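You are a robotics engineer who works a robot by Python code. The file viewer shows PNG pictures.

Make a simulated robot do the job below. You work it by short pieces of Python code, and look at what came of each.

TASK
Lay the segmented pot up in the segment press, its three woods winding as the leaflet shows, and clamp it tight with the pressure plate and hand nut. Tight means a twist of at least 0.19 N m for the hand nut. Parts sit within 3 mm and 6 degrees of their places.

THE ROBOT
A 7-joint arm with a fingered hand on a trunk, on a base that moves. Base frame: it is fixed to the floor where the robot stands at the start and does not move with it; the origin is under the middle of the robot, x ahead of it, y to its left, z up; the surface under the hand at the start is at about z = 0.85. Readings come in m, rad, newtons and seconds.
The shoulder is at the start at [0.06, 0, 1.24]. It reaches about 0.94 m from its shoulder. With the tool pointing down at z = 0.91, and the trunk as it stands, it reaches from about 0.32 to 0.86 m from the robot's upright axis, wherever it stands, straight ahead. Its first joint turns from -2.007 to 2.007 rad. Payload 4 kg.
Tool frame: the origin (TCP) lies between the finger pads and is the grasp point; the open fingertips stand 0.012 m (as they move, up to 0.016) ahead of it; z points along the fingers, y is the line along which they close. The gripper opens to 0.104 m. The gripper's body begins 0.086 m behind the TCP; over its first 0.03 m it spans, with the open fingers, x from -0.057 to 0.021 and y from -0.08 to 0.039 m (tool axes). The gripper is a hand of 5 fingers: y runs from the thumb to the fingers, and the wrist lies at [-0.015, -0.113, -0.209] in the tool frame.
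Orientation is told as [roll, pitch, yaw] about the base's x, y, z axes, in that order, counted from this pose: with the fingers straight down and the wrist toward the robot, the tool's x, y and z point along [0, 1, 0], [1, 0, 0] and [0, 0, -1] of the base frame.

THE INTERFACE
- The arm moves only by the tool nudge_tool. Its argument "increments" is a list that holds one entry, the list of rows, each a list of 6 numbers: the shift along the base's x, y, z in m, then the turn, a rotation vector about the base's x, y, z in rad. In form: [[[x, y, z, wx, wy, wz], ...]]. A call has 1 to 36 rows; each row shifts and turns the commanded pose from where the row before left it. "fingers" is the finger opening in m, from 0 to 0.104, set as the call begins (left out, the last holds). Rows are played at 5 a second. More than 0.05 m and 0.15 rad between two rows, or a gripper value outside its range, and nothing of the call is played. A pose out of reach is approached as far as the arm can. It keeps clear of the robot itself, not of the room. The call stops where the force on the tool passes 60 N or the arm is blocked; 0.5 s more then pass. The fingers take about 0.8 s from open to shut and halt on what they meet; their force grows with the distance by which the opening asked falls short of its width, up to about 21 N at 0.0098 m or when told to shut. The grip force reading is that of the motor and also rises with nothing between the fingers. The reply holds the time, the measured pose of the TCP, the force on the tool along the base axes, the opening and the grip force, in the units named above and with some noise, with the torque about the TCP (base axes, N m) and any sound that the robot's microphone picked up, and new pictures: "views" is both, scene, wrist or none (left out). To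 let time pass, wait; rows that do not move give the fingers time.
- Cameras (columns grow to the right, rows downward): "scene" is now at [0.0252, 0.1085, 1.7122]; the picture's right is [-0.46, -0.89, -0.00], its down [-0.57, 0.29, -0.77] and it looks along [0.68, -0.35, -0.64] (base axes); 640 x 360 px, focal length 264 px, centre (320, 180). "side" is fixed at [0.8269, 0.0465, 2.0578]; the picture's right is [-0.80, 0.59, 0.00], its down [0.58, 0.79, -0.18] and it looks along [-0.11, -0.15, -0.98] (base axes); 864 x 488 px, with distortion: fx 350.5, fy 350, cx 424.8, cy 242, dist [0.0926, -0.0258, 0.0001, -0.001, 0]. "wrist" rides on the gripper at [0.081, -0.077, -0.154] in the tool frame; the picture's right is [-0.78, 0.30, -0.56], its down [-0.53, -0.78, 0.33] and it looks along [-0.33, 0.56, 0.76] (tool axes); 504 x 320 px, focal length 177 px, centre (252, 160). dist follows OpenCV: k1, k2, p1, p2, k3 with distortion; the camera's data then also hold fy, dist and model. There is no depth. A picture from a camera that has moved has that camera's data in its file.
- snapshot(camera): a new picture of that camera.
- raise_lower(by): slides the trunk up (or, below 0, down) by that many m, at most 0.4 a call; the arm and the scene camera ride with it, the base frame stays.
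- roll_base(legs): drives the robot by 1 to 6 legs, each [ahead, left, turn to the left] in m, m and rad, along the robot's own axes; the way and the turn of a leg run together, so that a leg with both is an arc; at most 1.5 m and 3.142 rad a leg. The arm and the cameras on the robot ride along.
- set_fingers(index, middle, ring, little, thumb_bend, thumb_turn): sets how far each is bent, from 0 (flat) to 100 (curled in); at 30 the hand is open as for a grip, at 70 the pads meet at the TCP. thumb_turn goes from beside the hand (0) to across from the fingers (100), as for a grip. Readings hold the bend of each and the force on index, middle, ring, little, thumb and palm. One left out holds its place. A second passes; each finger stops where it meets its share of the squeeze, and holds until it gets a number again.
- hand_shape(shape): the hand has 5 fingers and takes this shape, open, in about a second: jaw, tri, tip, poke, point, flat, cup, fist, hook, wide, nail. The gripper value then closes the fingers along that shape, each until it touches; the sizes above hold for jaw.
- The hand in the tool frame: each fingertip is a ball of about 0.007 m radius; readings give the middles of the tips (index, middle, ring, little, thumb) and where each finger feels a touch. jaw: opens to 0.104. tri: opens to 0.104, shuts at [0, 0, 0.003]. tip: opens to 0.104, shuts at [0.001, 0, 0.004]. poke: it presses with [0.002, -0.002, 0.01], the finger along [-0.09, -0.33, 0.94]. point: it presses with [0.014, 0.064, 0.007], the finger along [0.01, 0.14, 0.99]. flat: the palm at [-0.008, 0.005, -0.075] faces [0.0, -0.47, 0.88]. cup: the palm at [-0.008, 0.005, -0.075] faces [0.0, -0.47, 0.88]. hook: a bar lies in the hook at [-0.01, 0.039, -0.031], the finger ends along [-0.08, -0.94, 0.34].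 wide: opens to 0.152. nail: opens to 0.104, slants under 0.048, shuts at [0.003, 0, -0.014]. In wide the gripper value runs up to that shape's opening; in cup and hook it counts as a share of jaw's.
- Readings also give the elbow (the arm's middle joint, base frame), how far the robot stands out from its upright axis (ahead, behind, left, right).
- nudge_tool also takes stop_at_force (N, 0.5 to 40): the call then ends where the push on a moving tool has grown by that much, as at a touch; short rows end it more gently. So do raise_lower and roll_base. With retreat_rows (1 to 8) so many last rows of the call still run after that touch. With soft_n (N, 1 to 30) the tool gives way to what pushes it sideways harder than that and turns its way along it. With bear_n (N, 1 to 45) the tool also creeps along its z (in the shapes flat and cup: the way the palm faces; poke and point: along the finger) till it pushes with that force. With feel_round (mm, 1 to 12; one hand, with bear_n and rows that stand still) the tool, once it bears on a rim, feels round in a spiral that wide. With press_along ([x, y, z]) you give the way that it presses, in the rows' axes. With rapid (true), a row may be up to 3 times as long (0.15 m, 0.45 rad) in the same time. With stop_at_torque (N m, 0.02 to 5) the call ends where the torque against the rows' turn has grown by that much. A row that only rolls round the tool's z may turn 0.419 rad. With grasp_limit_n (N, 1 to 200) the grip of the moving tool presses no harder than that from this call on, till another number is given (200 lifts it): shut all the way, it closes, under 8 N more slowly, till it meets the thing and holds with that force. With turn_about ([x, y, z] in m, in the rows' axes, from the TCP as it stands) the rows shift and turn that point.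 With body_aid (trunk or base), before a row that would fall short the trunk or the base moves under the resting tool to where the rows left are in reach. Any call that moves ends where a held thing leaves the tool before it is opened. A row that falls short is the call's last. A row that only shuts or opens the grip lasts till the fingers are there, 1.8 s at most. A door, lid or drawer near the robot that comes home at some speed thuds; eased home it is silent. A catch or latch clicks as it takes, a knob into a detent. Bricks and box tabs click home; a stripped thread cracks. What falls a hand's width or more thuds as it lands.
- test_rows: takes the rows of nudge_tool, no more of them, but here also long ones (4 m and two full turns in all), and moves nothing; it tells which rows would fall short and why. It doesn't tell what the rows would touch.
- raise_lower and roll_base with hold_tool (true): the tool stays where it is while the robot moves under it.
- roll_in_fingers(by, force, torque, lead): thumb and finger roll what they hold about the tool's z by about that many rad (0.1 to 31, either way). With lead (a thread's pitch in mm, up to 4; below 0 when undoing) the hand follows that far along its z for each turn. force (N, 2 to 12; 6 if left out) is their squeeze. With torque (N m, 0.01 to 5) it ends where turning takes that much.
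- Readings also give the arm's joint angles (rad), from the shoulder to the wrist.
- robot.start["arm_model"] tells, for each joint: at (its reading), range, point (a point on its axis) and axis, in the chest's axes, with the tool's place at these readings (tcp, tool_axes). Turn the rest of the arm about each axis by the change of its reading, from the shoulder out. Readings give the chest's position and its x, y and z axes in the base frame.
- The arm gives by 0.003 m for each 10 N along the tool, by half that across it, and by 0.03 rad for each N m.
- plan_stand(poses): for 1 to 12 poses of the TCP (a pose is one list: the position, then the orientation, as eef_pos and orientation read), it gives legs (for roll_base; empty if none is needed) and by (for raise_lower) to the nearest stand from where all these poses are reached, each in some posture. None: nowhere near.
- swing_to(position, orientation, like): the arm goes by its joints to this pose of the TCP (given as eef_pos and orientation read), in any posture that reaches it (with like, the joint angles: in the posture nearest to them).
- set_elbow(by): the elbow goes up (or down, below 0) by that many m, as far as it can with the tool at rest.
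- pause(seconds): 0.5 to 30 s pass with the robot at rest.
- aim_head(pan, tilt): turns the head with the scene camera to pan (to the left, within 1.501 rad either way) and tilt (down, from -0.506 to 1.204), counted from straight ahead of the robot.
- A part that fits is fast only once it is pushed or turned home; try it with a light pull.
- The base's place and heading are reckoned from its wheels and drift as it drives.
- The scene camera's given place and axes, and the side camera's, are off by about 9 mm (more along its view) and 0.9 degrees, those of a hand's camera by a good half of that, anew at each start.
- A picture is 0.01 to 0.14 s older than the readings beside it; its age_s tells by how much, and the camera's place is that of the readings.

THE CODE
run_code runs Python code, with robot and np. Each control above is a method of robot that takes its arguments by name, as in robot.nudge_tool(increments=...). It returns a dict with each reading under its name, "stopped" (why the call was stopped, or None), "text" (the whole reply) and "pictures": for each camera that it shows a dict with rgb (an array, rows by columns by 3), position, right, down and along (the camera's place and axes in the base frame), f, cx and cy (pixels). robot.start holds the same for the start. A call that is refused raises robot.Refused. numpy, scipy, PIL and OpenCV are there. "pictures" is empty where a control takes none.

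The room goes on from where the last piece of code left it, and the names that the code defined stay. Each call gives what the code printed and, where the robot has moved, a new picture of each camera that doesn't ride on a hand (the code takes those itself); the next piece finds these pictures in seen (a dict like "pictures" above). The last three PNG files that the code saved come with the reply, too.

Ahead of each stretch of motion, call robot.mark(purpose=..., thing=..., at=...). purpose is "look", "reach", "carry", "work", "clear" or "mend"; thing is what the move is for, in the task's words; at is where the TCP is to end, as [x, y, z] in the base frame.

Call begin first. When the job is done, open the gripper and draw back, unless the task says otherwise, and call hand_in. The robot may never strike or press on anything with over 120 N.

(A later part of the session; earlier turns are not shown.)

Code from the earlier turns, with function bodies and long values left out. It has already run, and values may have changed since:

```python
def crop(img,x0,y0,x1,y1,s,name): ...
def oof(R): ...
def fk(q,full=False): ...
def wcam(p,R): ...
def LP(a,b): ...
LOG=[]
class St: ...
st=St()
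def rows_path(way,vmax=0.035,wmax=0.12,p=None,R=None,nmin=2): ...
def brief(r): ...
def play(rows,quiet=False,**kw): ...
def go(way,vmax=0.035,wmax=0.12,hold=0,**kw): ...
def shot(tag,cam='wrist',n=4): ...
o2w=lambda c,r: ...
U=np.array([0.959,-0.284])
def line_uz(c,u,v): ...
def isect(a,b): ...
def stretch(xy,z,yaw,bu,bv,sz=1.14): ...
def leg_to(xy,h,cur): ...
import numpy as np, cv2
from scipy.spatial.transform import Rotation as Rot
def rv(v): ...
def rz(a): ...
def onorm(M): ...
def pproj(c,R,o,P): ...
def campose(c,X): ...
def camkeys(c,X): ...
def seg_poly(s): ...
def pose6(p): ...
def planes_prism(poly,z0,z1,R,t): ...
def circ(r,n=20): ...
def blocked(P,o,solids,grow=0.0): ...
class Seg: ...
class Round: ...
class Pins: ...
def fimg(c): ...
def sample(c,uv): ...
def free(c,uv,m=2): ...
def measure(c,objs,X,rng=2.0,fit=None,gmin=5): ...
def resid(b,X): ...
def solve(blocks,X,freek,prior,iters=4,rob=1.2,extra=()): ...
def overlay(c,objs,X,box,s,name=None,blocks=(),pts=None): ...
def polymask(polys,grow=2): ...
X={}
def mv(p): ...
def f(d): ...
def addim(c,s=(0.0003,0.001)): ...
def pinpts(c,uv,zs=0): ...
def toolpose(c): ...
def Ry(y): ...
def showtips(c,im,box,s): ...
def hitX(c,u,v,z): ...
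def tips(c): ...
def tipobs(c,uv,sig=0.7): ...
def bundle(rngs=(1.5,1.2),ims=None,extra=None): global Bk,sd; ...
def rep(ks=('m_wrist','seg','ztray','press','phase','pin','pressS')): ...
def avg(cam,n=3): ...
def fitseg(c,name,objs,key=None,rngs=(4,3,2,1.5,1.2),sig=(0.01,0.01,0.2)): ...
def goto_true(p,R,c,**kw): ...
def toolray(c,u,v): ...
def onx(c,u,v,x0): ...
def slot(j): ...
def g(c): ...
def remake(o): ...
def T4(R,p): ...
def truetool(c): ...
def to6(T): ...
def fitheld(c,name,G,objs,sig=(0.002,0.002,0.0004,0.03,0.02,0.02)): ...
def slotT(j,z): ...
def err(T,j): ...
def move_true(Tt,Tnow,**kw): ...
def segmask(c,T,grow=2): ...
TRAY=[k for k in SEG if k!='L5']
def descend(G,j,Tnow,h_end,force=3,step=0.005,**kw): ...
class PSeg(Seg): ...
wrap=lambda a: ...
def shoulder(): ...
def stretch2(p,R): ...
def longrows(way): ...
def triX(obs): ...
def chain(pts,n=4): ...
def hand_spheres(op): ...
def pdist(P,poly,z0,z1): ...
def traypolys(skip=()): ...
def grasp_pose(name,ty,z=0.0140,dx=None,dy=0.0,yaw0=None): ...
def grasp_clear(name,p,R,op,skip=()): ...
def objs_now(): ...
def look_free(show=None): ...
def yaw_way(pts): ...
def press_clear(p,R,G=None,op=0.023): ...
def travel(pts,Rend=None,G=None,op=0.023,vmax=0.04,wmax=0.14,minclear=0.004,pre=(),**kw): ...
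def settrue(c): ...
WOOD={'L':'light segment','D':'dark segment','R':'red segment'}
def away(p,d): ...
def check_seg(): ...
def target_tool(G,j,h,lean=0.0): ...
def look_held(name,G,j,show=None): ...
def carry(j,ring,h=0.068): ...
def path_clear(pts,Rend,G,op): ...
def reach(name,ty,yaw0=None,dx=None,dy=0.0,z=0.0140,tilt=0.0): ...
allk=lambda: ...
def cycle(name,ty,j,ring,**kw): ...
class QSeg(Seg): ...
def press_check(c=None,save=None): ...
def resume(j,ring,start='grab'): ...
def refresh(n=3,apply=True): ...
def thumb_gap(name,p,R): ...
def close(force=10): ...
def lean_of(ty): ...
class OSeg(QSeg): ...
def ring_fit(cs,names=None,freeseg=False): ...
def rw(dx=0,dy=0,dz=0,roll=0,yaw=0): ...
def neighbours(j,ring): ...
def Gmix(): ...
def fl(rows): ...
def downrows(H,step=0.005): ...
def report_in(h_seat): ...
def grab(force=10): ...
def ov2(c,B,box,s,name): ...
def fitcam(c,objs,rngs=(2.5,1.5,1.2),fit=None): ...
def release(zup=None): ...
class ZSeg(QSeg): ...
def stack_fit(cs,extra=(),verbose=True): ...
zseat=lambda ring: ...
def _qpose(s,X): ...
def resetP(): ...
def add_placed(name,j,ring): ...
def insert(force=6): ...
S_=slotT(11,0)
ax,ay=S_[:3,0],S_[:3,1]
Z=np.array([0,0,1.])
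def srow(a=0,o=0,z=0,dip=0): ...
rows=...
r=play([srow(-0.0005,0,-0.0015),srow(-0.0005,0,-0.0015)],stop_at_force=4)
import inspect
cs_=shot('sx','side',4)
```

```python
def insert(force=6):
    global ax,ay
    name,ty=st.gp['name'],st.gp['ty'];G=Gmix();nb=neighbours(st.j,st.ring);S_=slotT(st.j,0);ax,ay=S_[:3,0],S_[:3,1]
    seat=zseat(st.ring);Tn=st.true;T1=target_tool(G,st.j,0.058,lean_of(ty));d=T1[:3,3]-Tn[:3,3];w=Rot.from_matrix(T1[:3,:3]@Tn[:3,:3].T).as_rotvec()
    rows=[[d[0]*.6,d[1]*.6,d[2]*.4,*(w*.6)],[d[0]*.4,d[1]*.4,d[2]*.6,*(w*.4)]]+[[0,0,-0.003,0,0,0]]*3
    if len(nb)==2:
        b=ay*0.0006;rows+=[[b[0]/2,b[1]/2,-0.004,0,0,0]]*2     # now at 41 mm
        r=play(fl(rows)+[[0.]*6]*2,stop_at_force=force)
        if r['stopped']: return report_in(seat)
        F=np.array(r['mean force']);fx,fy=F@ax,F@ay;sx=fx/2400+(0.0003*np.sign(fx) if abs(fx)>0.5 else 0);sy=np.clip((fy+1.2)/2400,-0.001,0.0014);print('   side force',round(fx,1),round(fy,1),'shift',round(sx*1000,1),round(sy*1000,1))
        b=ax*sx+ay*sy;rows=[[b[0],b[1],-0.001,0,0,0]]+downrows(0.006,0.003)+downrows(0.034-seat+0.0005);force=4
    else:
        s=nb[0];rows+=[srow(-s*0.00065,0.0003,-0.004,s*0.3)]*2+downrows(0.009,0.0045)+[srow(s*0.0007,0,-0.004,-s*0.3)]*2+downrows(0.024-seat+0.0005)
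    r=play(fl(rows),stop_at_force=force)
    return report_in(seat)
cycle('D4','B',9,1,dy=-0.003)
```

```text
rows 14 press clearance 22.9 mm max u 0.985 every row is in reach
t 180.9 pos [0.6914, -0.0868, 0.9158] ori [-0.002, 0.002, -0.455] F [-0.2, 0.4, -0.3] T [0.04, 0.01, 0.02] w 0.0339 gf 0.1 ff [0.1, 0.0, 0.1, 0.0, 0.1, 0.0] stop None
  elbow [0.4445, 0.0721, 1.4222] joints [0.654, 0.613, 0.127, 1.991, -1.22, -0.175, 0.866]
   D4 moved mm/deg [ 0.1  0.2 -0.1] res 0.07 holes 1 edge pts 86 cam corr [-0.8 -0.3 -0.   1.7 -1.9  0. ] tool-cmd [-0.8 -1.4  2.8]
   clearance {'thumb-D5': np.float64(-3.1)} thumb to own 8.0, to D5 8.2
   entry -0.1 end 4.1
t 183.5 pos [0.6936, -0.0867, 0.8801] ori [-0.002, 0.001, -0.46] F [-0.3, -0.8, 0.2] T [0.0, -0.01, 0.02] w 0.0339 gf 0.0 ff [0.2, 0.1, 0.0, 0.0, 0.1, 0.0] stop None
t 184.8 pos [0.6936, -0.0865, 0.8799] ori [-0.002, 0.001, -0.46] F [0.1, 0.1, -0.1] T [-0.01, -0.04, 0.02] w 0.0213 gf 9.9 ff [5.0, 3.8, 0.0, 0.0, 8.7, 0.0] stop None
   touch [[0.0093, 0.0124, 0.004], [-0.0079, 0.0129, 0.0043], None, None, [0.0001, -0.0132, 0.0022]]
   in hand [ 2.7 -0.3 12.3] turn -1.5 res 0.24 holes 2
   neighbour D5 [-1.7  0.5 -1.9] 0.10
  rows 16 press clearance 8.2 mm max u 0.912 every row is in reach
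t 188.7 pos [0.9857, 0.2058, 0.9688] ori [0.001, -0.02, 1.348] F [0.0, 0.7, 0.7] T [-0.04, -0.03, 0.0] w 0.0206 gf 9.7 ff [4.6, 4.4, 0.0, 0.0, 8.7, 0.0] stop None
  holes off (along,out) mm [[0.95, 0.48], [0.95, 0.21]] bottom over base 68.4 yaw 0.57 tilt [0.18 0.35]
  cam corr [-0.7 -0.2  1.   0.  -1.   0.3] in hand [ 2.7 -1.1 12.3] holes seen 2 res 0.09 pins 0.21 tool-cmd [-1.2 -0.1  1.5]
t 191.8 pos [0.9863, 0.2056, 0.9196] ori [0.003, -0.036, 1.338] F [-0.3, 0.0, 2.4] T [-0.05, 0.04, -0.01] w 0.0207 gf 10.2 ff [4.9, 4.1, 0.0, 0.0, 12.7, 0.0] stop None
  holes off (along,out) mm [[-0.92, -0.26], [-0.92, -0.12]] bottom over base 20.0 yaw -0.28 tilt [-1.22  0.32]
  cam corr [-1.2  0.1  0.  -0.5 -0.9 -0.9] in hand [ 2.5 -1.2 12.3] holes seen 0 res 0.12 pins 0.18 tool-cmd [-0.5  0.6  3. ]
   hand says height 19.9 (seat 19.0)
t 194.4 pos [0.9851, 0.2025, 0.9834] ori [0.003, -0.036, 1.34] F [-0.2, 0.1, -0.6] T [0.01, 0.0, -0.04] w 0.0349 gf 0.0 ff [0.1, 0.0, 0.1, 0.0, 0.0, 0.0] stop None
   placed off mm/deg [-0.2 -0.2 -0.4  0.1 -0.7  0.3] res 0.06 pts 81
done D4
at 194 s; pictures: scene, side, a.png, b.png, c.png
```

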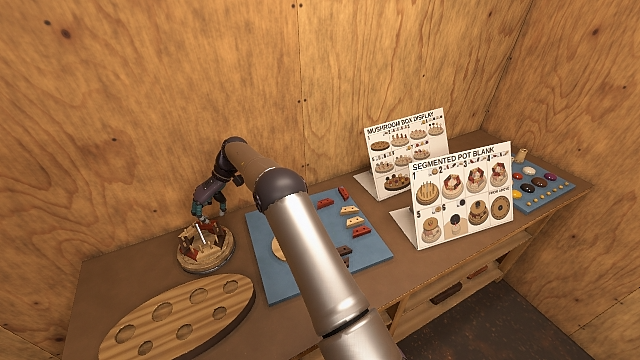

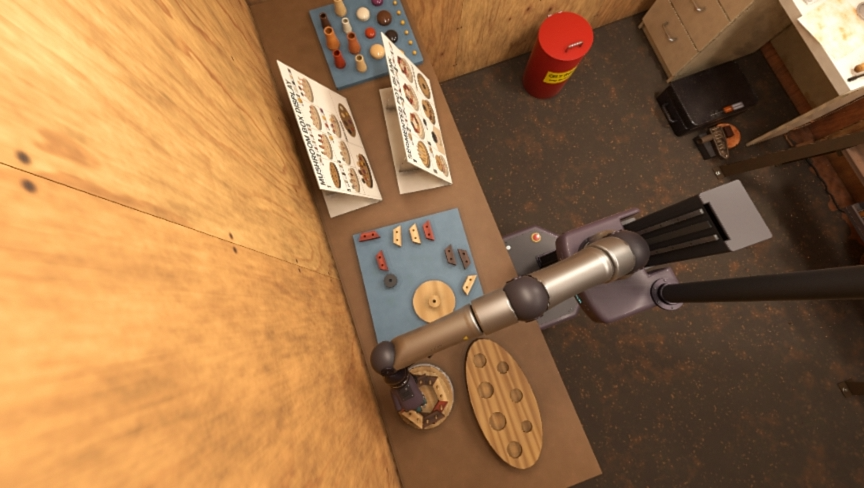

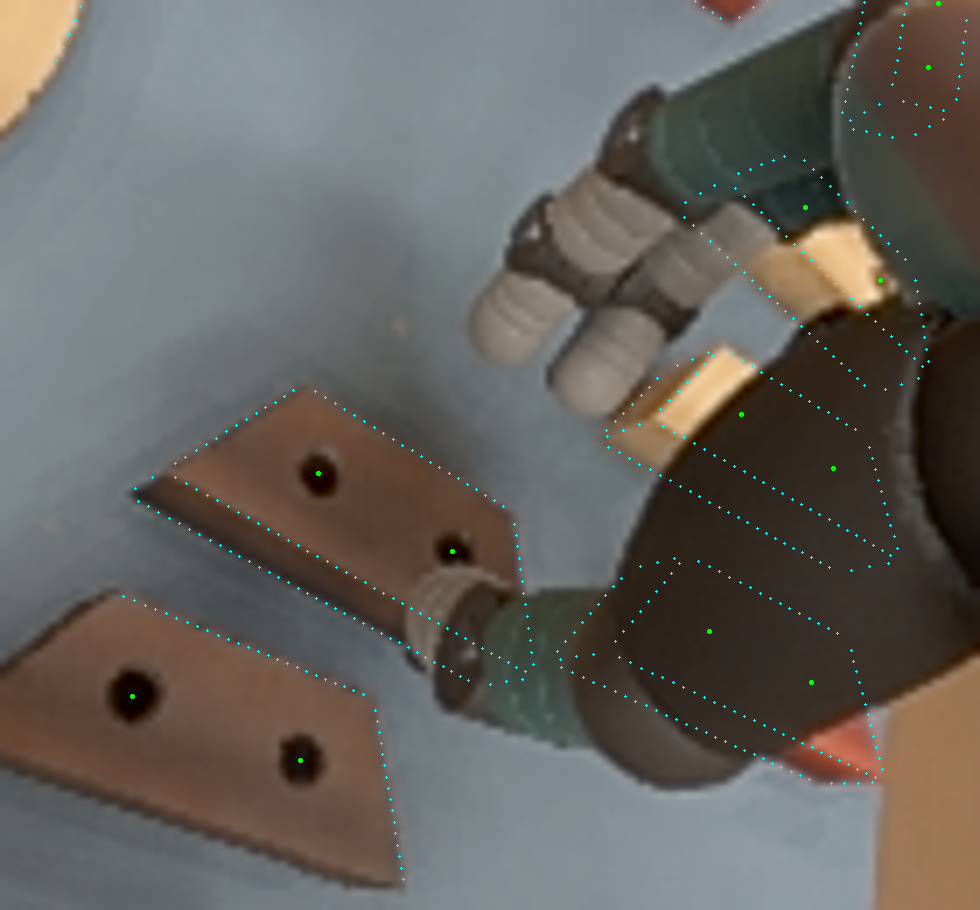

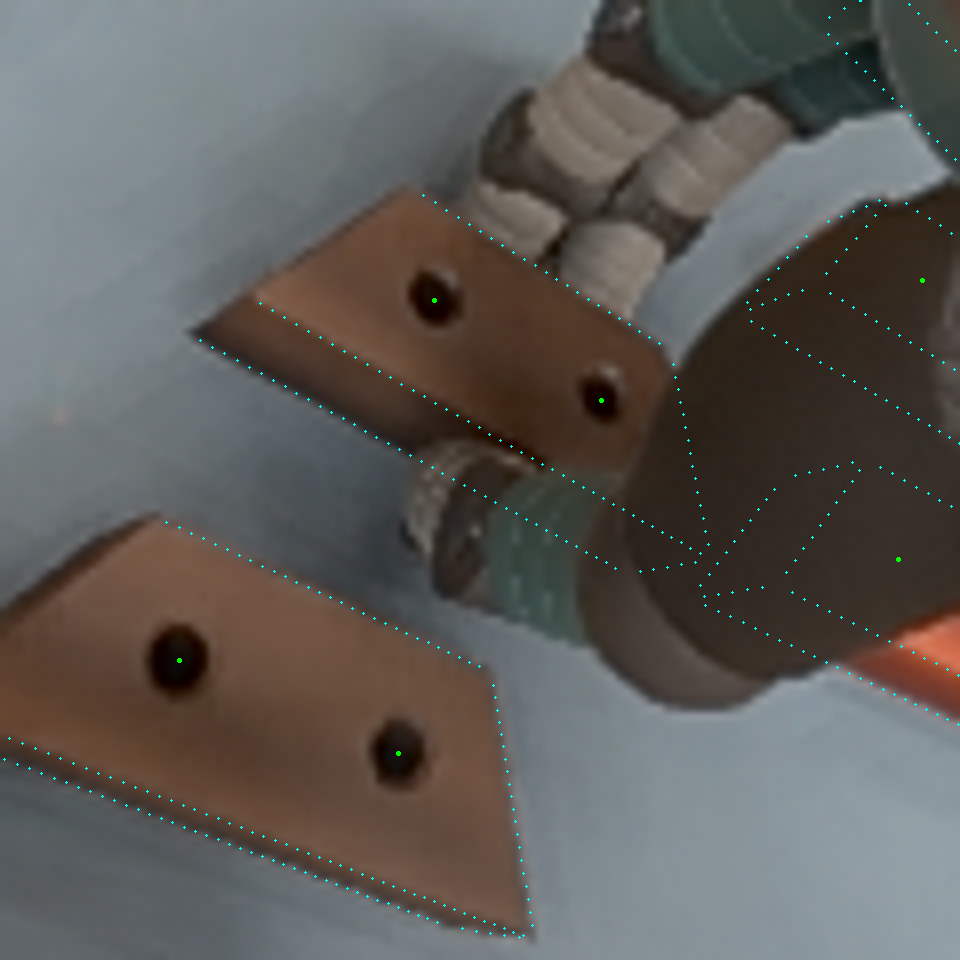

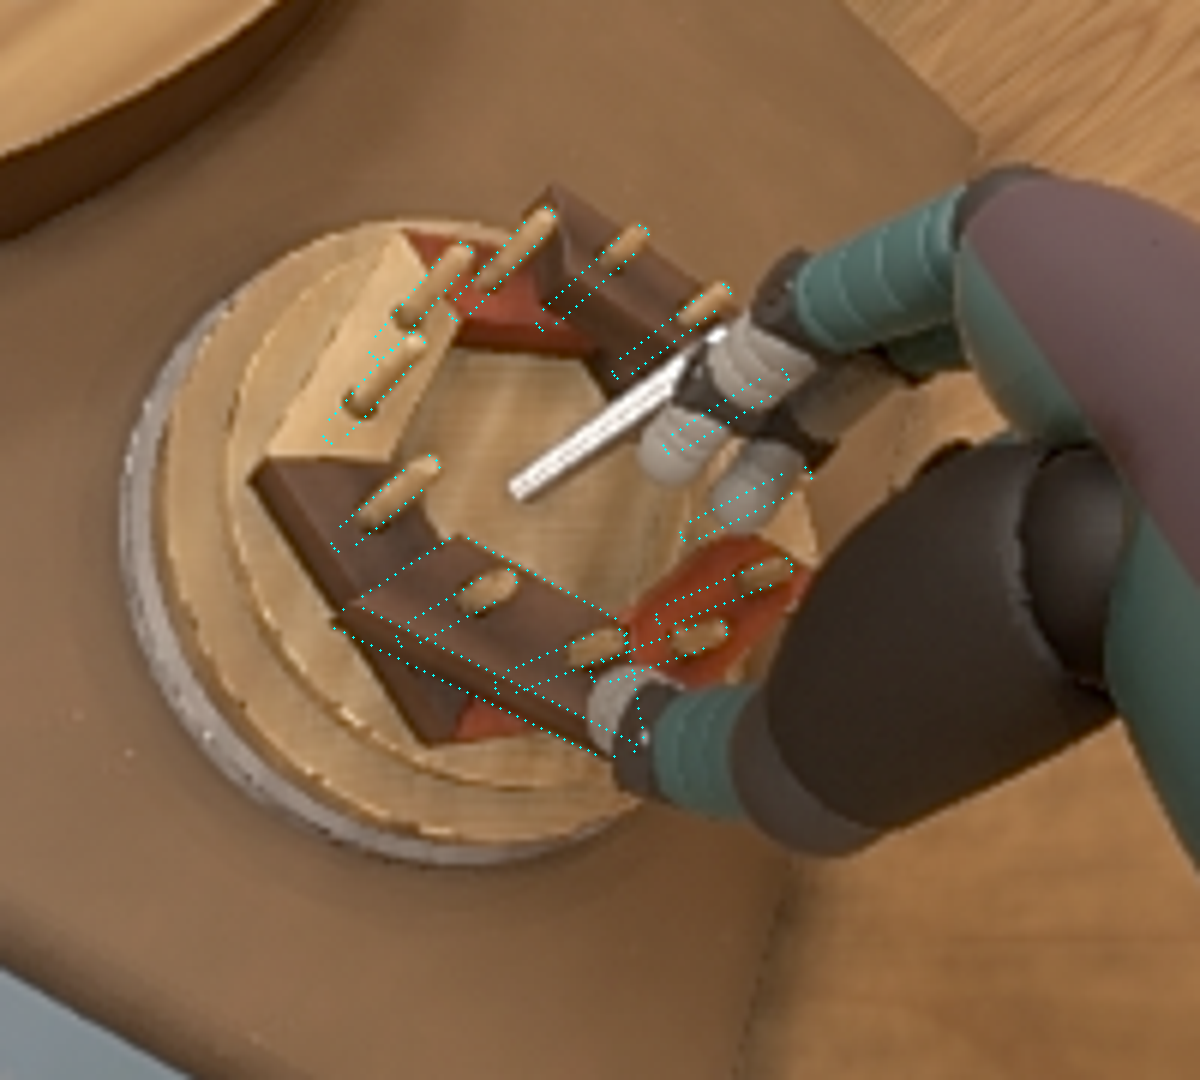

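```python
cycle('L3','B',7,1)
```

```text
rows 16 press clearance 19.2 mm max u 0.909 every row is in reach
t 198.7 pos [0.7581, -0.2138, 0.9138] ori [-0.005, 0.002, -0.595] F [-0.7, -0.1, -0.3] T [-0.02, -0.01, 0.01] w 0.0349 gf 0.1 ff [0.0, 0.0, 0.1, 0.0, 0.1, 0.0] stop None
  elbow [0.5384, 0.0668, 1.3637] joints [0.384, 0.878, -0.305, 1.489, -1.927, -0.37, 1.871]
   L3 moved mm/deg [ 0.2 -0.1 -0. ] res 0.11 holes 1 edge pts 86 cam corr [-0.5 -1.5 -0.8 -0.2 -0.9 -1.6] tool-cmd [-0.5  0.2  0.9]
   clearance {} thumb to own 11.0, to L4 23.4
t 200.7 pos [0.76, -0.2138, 0.8819] ori [0.0, -0.004, -0.594] F [0.4, -0.6, -0.5] T [-0.04, -0.01, -0.01] w 0.0349 gf 0.0 ff [0.1, 0.0, 0.0, 0.1, 0.1, 0.0] stop None
t 202.0 pos [0.76, -0.2137, 0.8816] ori [0.0, -0.004, -0.594] F [0.6, 0.1, -0.1] T [-0.04, 0.03, -0.01] w 0.0221 gf 10.0 ff [4.6, 3.8, 0.1, 0.0, 8.4, 0.0] stop None
   touch [[0.0089, 0.0119, 0.0039], [-0.0088, 0.0117, 0.0044], None, None, [-0.0006, -0.0128, 0.0031]]
   in hand [ 3.6 -0.5 13.6] turn -0.8 res 0.09 holes 2
  rows 15 press clearance 8.9 mm max u 0.892 every row is in reach
t 206.3 pos [0.946, 0.2359, 0.9694] ori [0.003, -0.021, 0.313] F [-0.3, 0.6, 0.6] T [0.01, 0.01, -0.03] w 0.0208 gf 10.1 ff [4.3, 4.2, 0.0, 0.0, 8.7, 0.0] stop None
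  holes off (along,out) mm [[0.37, 0.07], [0.37, -0.34]] bottom over base 68.5 yaw 0.85 tilt [-0.6   0.49]
  cam corr [-0.2 -0.9 -0.5  0.4 -1.8 -0.9] in hand [ 4.  -1.2 13.4] holes seen 2 res 0.20 pins 0.20 tool-cmd [1.  0.5 0.8]
t 208.3 pos [0.9434, 0.2343, 0.9524] ori [0.012, -0.028, 0.298] F [1.5, 1.3, -1.7] T [0.04, -0.01, 0.02] w 0.0207 gf 9.7 ff [5.3, 5.1, 0.0, 0.0, 8.0, 0.0] stop stopped in row 7: the force on the tool changed by as much as was asked; the commanded pose now lies on the row's line, as far along as the tool got
  holes off (along,out) mm [[-0.42, 0.22], [-0.42, 0.41]] bottom over base 50.0 yaw -0.39 tilt [-1.23 -0.17]
  cam corr [-1.1 -0.7 -0.3  0.6 -3.4 -1. ] in hand [ 3.9 -0.6 13.6] holes seen 2 res 0.13 pins 0.20 tool-cmd [ 0.6  0.1 -1.2]
   hand says height 50.2 (seat 19.0)
HALT at insert
at 208 s; pictures: scene, side, a.png, b.png, c.png
```

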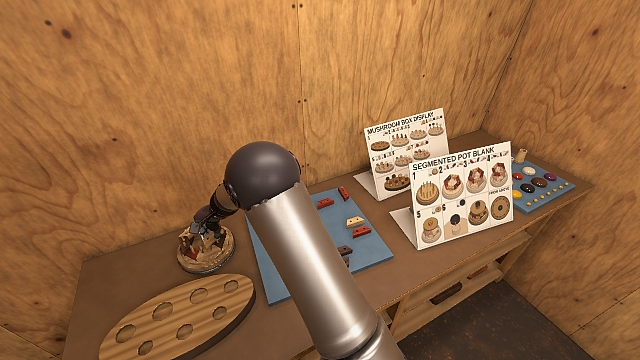

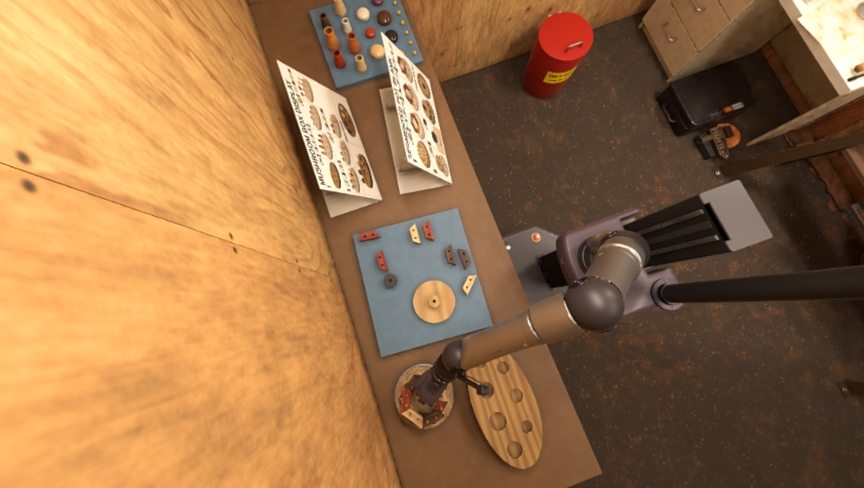

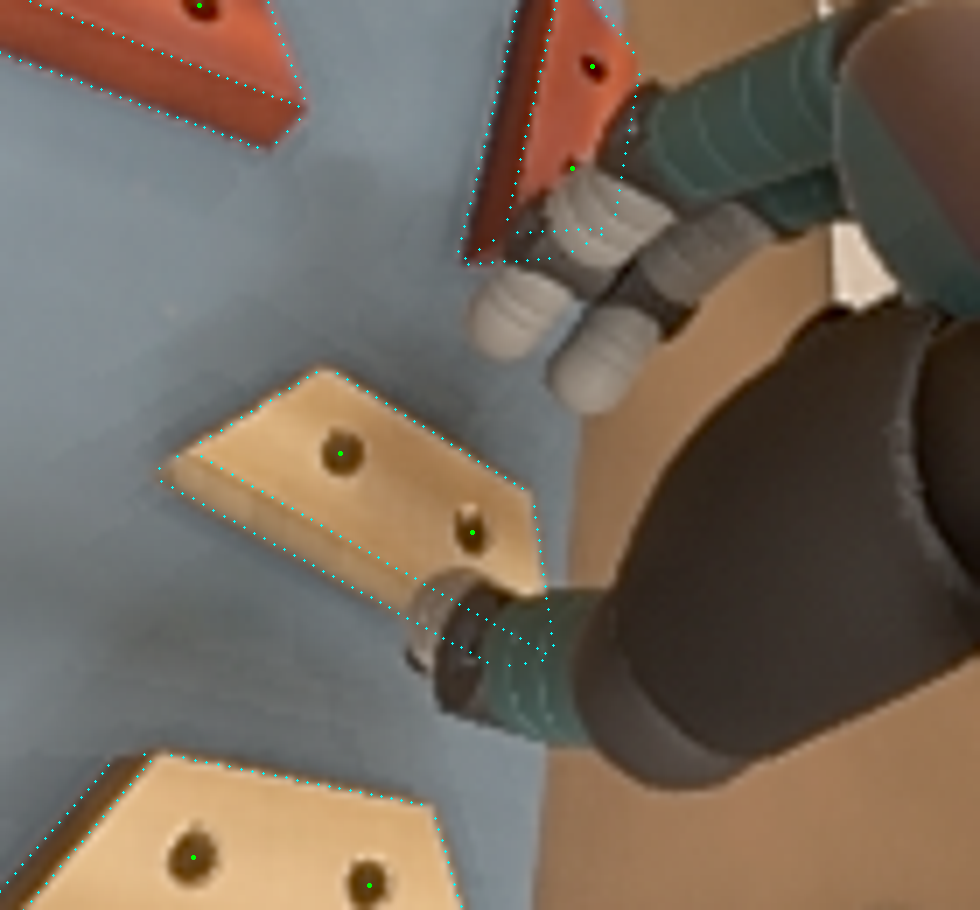

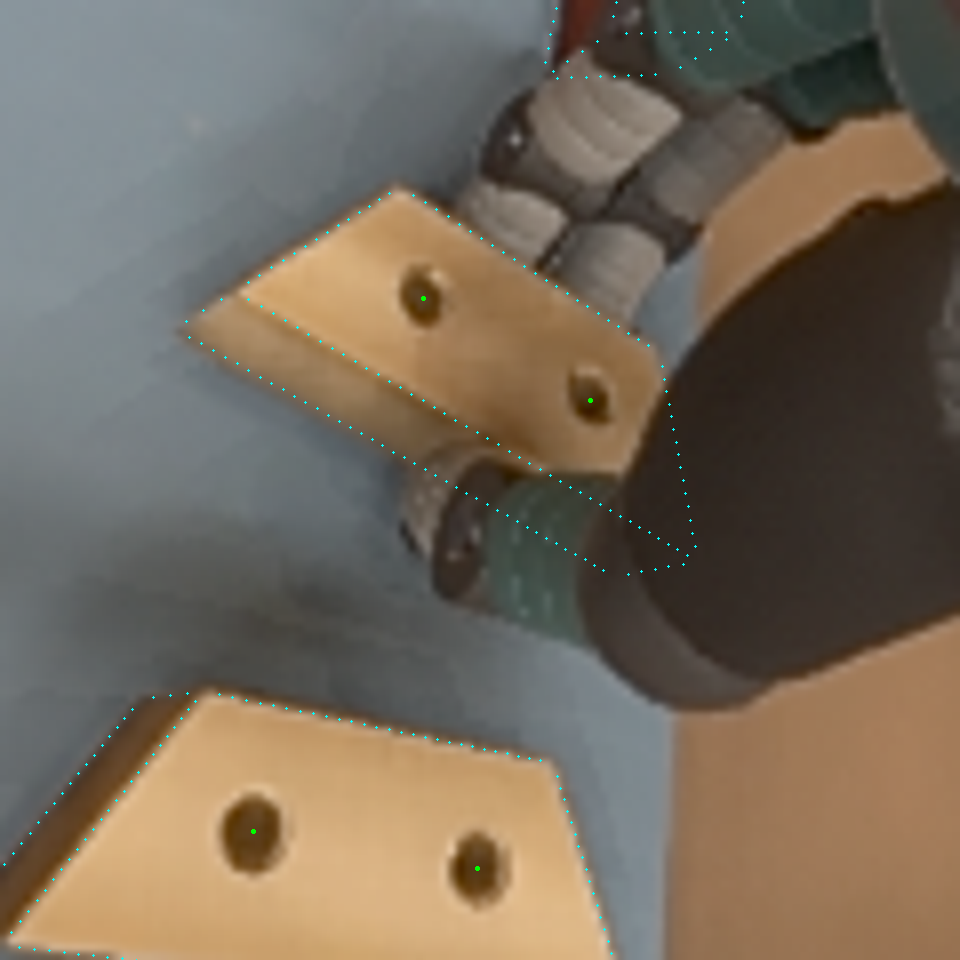

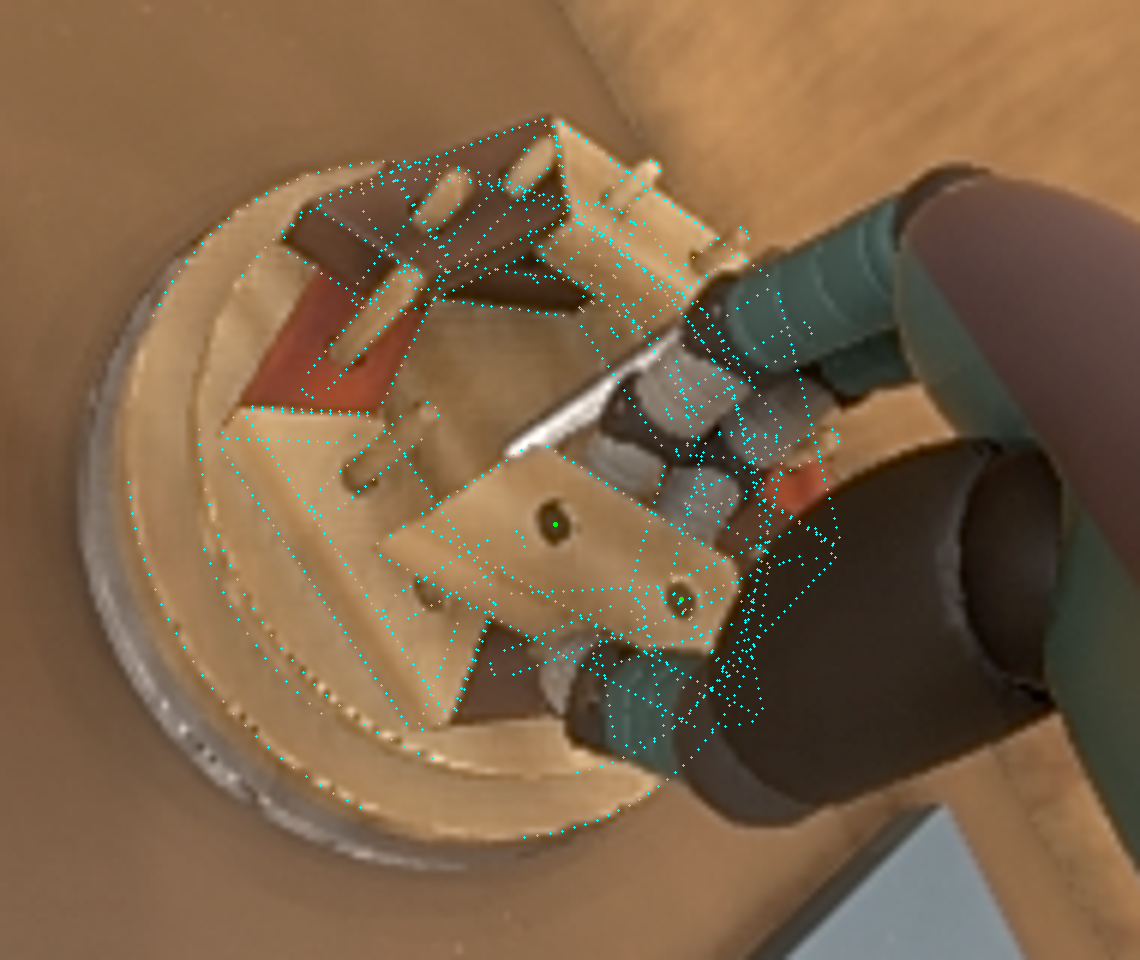

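```python
robot.mark(purpose='carry',thing=WOOD['L'],at=[float(st.true[0,3]),float(st.true[1,3]),float(st.true[2,3]-0.031)])
rows=[srow(0.0005,-0.0006,-0.001),srow(0.0005,0,-0.004),srow(0.0004,0.0002,-0.004)]+downrows(0.009,0.0045)+[srow(-0.0006,0,-0.004,0.2)]*2+downrows(0.024-zseat(1)+0.0005)
r=play(fl(rows),stop_at_force=6)
ok=report_in(zseat(1));print(ok)
if ok: print(release())
```

```text
t 210.6 pos [0.946, 0.2351, 0.9208] ori [0.002, -0.029, 0.303] F [0.8, 2.1, 1.3] T [-0.02, 0.01, 0.01] w 0.02 gf 10.2 ff [5.3, 4.3, 0.0, 0.0, 8.1, 0.0] stop None
  holes off (along,out) mm [[-0.66, -0.41], [-0.65, -0.56]] bottom over base 20.1 yaw 0.35 tilt [-3.15  1.25]
  cam corr [-0.  -1.  -0.5 -0.8 -1.3 -0.3] in hand [ 3.8 -0.1 13.4] holes seen 2 res 0.49 pins 0.17 tool-cmd [ 0.5 -0.1  0.2]
   hand says height 20.1 (seat 19.0)
True
t 212.3 pos [0.9417, 0.2334, 0.9832] ori [0.002, -0.029, 0.301] F [-0.4, 0.1, 0.2] T [0.01, 0.04, -0.02] w 0.0355 gf 0.0 ff [0.0, 0.0, 0.0, 0.0, 0.1, 0.1] stop None
   placed off mm/deg [ 0.4 -0.3  0.1 -0.3  0.6  0.1] res 0.12 pts 85
True
at 212 s; pictures: scene, side, c.png
```

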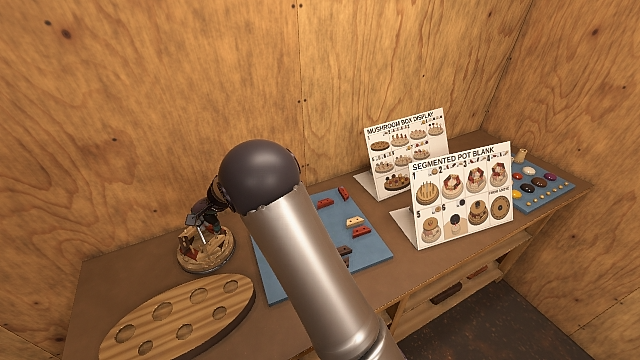

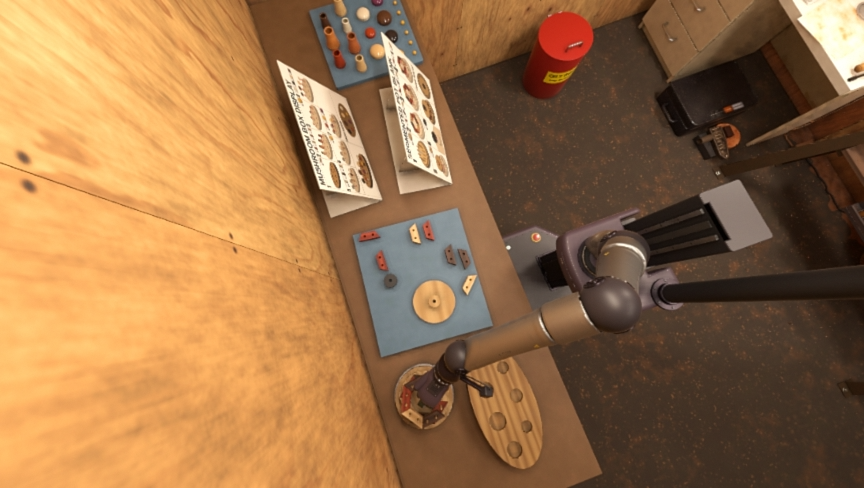

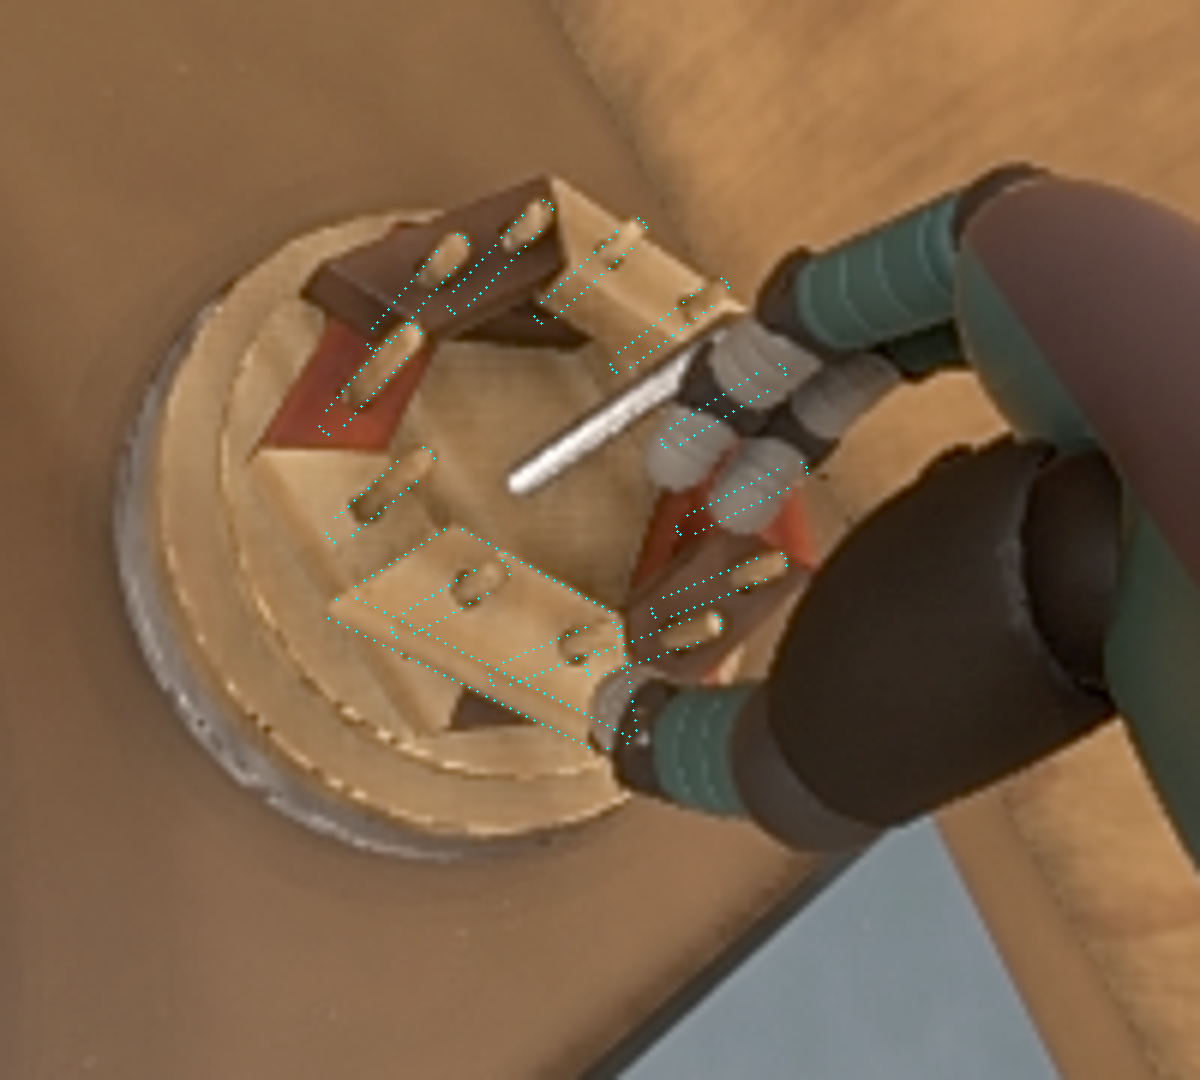

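```python
refresh(3)
cycle('R3','B',5,1)
```

```text
press shift mm [-0.6 -0.7  0. ] turn deg 0.09 +- 0.08 [[-0.6, -0.2, 0.1, -1.4, -5.4, -1.7], [0.3, -0.5, -0.0, -2.7, -3.1, 1.3], [-0.5, 0.6, 0.9, -3.0, -3.0, -0.0]]
  rows 19 press clearance 16.5 mm max u 0.990 would fall short: row 12, 13, 14, 15, 16, 17, 18, 19 (row 12: joint 7 at its end (1 is at the shoulder); short by 0.029 m and 0.157 rad; another posture of the arm reaches the last pose; with body_aid the robot looks for a place from which the rows are in reach)
Traceback (most recent call last):
  File "code50", line 6, in cycle
    if not f(): print('HALT at',step);return False
           ~^^
  File "code50", line 5, in <lambda>
    for step,f in [('reach',lambda:reach(name,ty,**kw)),('grab',grab),('carry',lambda:carry(j,ring)),('insert',insert),('release',release)]:
                                   ~~~~~^^^^^^^^^^^^^^
  File "code46", line 16, in reach
    r=travel(pts,Rend=R,op=OP,fingers=OP);print('  elbow',r['elbow'],'joints',r['joint angles'])
  File "code42", line 37, in travel
    assert min(cl)>=min(minclear,cl[0]-0.0005) and wall<1.018 and t.startswith('every row'),'path refused'
           ^^^^^^^^^^^^^^^^^^^^^^^^^^^^^^^^^^^^^^^^^^^^^^^^^^^^^^^^^^^^^^^^^^^^^^^^^^^^^^^^
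AssertionError: path refused
at 212 s; pictures: scene, side
```

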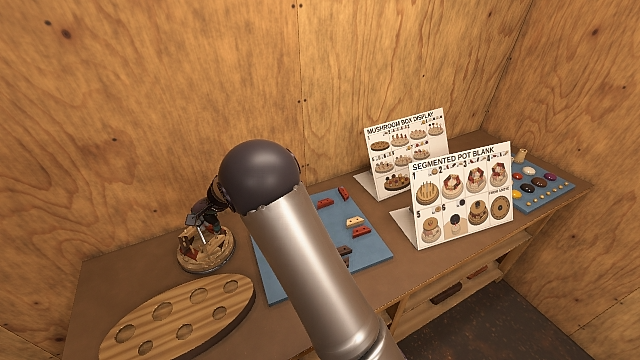

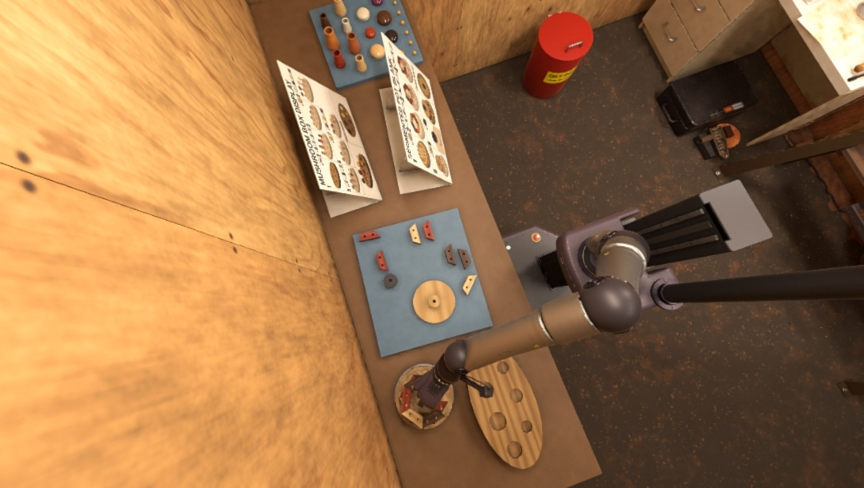

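```python
am=robot.start['arm_model'];print(am)
print(st.r['joint angles'],st.r['elbow'],{k:v for k,v in st.r.items() if 'chest' in k})
for c in LOG:
    if c['cam']=='wrist' and 'joint angles' in c['rd'] and c['tag'][0] in 'pf': print(c['tag'],np.round(c['rd']['eef_pos'],3),round(c['rd']['orientation'][2],2),c['rd']['joint angles'])
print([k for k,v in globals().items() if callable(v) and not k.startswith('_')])
```

```text
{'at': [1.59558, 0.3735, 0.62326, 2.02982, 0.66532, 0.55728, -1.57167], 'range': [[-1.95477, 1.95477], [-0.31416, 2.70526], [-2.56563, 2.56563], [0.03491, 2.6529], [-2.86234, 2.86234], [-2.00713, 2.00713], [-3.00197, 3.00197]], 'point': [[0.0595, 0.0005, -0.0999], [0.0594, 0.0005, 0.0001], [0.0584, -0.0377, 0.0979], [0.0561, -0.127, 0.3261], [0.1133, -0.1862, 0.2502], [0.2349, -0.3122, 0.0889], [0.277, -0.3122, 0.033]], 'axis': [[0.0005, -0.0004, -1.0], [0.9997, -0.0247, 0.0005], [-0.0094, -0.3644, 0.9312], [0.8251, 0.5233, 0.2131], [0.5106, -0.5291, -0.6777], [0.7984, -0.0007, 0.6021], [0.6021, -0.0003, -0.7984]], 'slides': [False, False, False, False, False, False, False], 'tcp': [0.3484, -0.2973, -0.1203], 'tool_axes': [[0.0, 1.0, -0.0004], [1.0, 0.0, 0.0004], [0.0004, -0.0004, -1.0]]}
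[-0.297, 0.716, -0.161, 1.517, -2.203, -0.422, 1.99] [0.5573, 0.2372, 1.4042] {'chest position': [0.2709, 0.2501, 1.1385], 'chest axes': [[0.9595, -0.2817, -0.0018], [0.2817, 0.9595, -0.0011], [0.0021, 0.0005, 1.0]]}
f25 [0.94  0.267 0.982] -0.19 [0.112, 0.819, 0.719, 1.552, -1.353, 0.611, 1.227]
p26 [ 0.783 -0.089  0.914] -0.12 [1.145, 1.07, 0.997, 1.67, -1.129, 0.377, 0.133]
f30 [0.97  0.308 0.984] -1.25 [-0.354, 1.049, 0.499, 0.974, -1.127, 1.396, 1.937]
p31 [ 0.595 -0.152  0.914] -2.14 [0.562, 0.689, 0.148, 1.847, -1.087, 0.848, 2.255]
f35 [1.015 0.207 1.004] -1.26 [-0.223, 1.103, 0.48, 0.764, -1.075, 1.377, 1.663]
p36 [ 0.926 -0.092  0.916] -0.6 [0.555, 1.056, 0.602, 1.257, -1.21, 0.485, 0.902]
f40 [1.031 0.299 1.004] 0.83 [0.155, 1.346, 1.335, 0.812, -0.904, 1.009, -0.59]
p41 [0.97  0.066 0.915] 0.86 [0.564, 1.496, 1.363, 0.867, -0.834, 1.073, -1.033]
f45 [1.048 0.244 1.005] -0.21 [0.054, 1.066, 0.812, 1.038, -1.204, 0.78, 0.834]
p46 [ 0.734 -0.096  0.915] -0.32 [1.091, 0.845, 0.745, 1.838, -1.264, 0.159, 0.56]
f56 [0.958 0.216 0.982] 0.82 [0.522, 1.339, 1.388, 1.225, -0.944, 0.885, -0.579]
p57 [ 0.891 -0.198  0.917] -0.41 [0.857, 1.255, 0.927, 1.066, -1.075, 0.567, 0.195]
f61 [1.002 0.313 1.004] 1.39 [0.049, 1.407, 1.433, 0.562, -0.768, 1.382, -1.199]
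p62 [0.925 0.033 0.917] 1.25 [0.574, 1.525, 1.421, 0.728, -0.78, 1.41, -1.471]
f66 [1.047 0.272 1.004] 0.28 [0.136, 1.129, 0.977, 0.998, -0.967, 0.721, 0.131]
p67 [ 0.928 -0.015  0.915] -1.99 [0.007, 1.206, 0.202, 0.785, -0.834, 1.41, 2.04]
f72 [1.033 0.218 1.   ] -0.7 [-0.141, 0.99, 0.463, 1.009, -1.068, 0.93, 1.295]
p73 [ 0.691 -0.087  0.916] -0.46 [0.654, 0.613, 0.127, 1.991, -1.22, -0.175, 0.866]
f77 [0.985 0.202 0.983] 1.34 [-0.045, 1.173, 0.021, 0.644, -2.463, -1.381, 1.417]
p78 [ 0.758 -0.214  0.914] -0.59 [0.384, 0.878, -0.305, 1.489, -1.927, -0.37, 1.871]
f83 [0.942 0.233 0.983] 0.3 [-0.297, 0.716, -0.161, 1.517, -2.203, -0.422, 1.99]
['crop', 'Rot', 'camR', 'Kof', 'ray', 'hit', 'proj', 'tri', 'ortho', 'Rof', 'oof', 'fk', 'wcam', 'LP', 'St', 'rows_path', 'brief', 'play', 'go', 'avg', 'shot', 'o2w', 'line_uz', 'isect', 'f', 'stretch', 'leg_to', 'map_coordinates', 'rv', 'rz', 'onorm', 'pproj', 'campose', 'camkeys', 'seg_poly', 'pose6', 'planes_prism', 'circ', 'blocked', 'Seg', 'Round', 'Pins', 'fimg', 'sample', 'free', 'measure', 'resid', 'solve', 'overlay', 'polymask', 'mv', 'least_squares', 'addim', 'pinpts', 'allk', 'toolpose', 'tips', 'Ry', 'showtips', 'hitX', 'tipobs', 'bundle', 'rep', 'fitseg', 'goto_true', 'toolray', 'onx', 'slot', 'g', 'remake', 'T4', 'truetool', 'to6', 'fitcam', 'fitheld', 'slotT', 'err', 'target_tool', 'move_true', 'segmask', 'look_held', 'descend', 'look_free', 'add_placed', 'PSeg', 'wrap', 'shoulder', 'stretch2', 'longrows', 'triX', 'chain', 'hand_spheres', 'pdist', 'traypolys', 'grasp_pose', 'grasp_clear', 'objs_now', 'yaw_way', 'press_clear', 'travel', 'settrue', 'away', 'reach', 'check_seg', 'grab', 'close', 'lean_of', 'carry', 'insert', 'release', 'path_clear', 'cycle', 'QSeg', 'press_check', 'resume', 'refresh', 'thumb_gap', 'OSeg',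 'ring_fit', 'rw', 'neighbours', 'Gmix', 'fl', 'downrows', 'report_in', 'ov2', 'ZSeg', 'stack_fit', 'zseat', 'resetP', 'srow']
at 212 s; pictures: none, as the robot has not moved
```

```python
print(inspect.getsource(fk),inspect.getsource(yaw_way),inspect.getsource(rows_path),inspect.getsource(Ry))
p,R,y=grasp_pose('R3','B');print(p,y)
def unwind_way(p,R,y,tilt,bow,ym=-0.5,zm=0.975):
    p0=st.true[:3,3];y0=st.yaw;dv=p[:2]-p0[:2];L=np.linalg.norm(dv);dv/=L;n=np.array([dv[1],-dv[0]]);n*=np.sign(-n@U)
    way=[]
    for s in np.linspace(0,1,25)[1:]:
        xy=p0[:2]+dv*L*s+n*bow*np.sin(np.pi*s);yy=y0+(y-y0)*np.interp(s,[0,0.1,0.93,1],[0,0.03,0.98,1])
        t=tilt*np.interp(s,[0,0.08,0.3,0.5,0.8,1],[0,0,1,1,0,0]);z=np.interp(s,[0,0.2,0.7,0.9,0.96,1],[p0[2],p0[2],0.965,0.95,0.94,0.915])
        way.append((np.r_[xy,z],Ry(yy)@rv([-t,0,0])))
    way[-1]=(way[-1][0],R);return way
print('finger dir when tilted',(Ry(0)@rv([-0.3,0,0]))[:,2])
for tilt in (0,0.15,0.3,0.45):
    for bow in (0,0.06,0.12):
        way=unwind_way(p,R,y,tilt,bow);rows=rows_path(way,0.04,0.14,p=st.true[:3,3],R=st.true[:3,:3])
        print(tilt,bow,len(rows),robot.test_rows(increments=[rows])['text'].split('\nfingertips')[0][:130])
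```

```text
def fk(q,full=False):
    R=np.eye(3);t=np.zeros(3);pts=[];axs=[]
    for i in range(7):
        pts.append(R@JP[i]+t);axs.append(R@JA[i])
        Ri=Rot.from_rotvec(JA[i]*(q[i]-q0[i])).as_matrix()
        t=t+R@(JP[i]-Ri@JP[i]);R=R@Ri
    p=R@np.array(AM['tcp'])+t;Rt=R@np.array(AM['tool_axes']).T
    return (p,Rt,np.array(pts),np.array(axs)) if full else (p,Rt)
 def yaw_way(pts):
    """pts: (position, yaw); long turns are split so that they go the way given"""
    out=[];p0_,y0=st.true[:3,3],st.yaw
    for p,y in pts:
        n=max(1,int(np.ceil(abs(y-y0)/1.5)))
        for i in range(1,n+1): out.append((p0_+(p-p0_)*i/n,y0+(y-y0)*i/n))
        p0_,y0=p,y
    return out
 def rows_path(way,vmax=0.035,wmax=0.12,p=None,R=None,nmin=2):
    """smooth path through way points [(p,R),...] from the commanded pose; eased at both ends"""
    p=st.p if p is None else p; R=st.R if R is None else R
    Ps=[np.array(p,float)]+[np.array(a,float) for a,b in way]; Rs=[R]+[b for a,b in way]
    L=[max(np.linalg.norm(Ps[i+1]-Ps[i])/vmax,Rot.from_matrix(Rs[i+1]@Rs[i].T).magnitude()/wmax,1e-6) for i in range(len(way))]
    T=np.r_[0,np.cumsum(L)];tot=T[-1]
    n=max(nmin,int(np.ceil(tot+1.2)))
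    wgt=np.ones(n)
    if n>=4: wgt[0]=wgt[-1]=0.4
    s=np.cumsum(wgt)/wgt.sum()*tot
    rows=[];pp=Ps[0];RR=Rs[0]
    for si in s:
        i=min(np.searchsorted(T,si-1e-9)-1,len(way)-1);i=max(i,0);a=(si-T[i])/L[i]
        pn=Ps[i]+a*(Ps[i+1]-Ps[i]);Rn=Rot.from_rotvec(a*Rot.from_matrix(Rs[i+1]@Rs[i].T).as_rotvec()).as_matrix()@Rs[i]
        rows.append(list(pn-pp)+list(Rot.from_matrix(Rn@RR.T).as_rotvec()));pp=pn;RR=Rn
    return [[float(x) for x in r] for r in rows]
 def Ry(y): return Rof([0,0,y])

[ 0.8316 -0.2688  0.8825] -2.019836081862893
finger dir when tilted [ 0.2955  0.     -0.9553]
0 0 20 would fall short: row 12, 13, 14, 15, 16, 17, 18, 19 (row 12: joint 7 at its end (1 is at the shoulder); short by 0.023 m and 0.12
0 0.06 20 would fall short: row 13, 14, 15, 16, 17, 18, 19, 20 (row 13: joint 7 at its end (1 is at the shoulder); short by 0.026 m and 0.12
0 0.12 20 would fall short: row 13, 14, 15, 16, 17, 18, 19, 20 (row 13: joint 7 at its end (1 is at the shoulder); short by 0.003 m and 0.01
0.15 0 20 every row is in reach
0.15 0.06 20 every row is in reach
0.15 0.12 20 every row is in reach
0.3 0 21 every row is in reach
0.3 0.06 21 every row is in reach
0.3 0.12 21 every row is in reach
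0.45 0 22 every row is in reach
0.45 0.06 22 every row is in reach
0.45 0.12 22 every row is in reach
at 212 s; pictures: scene, side
```

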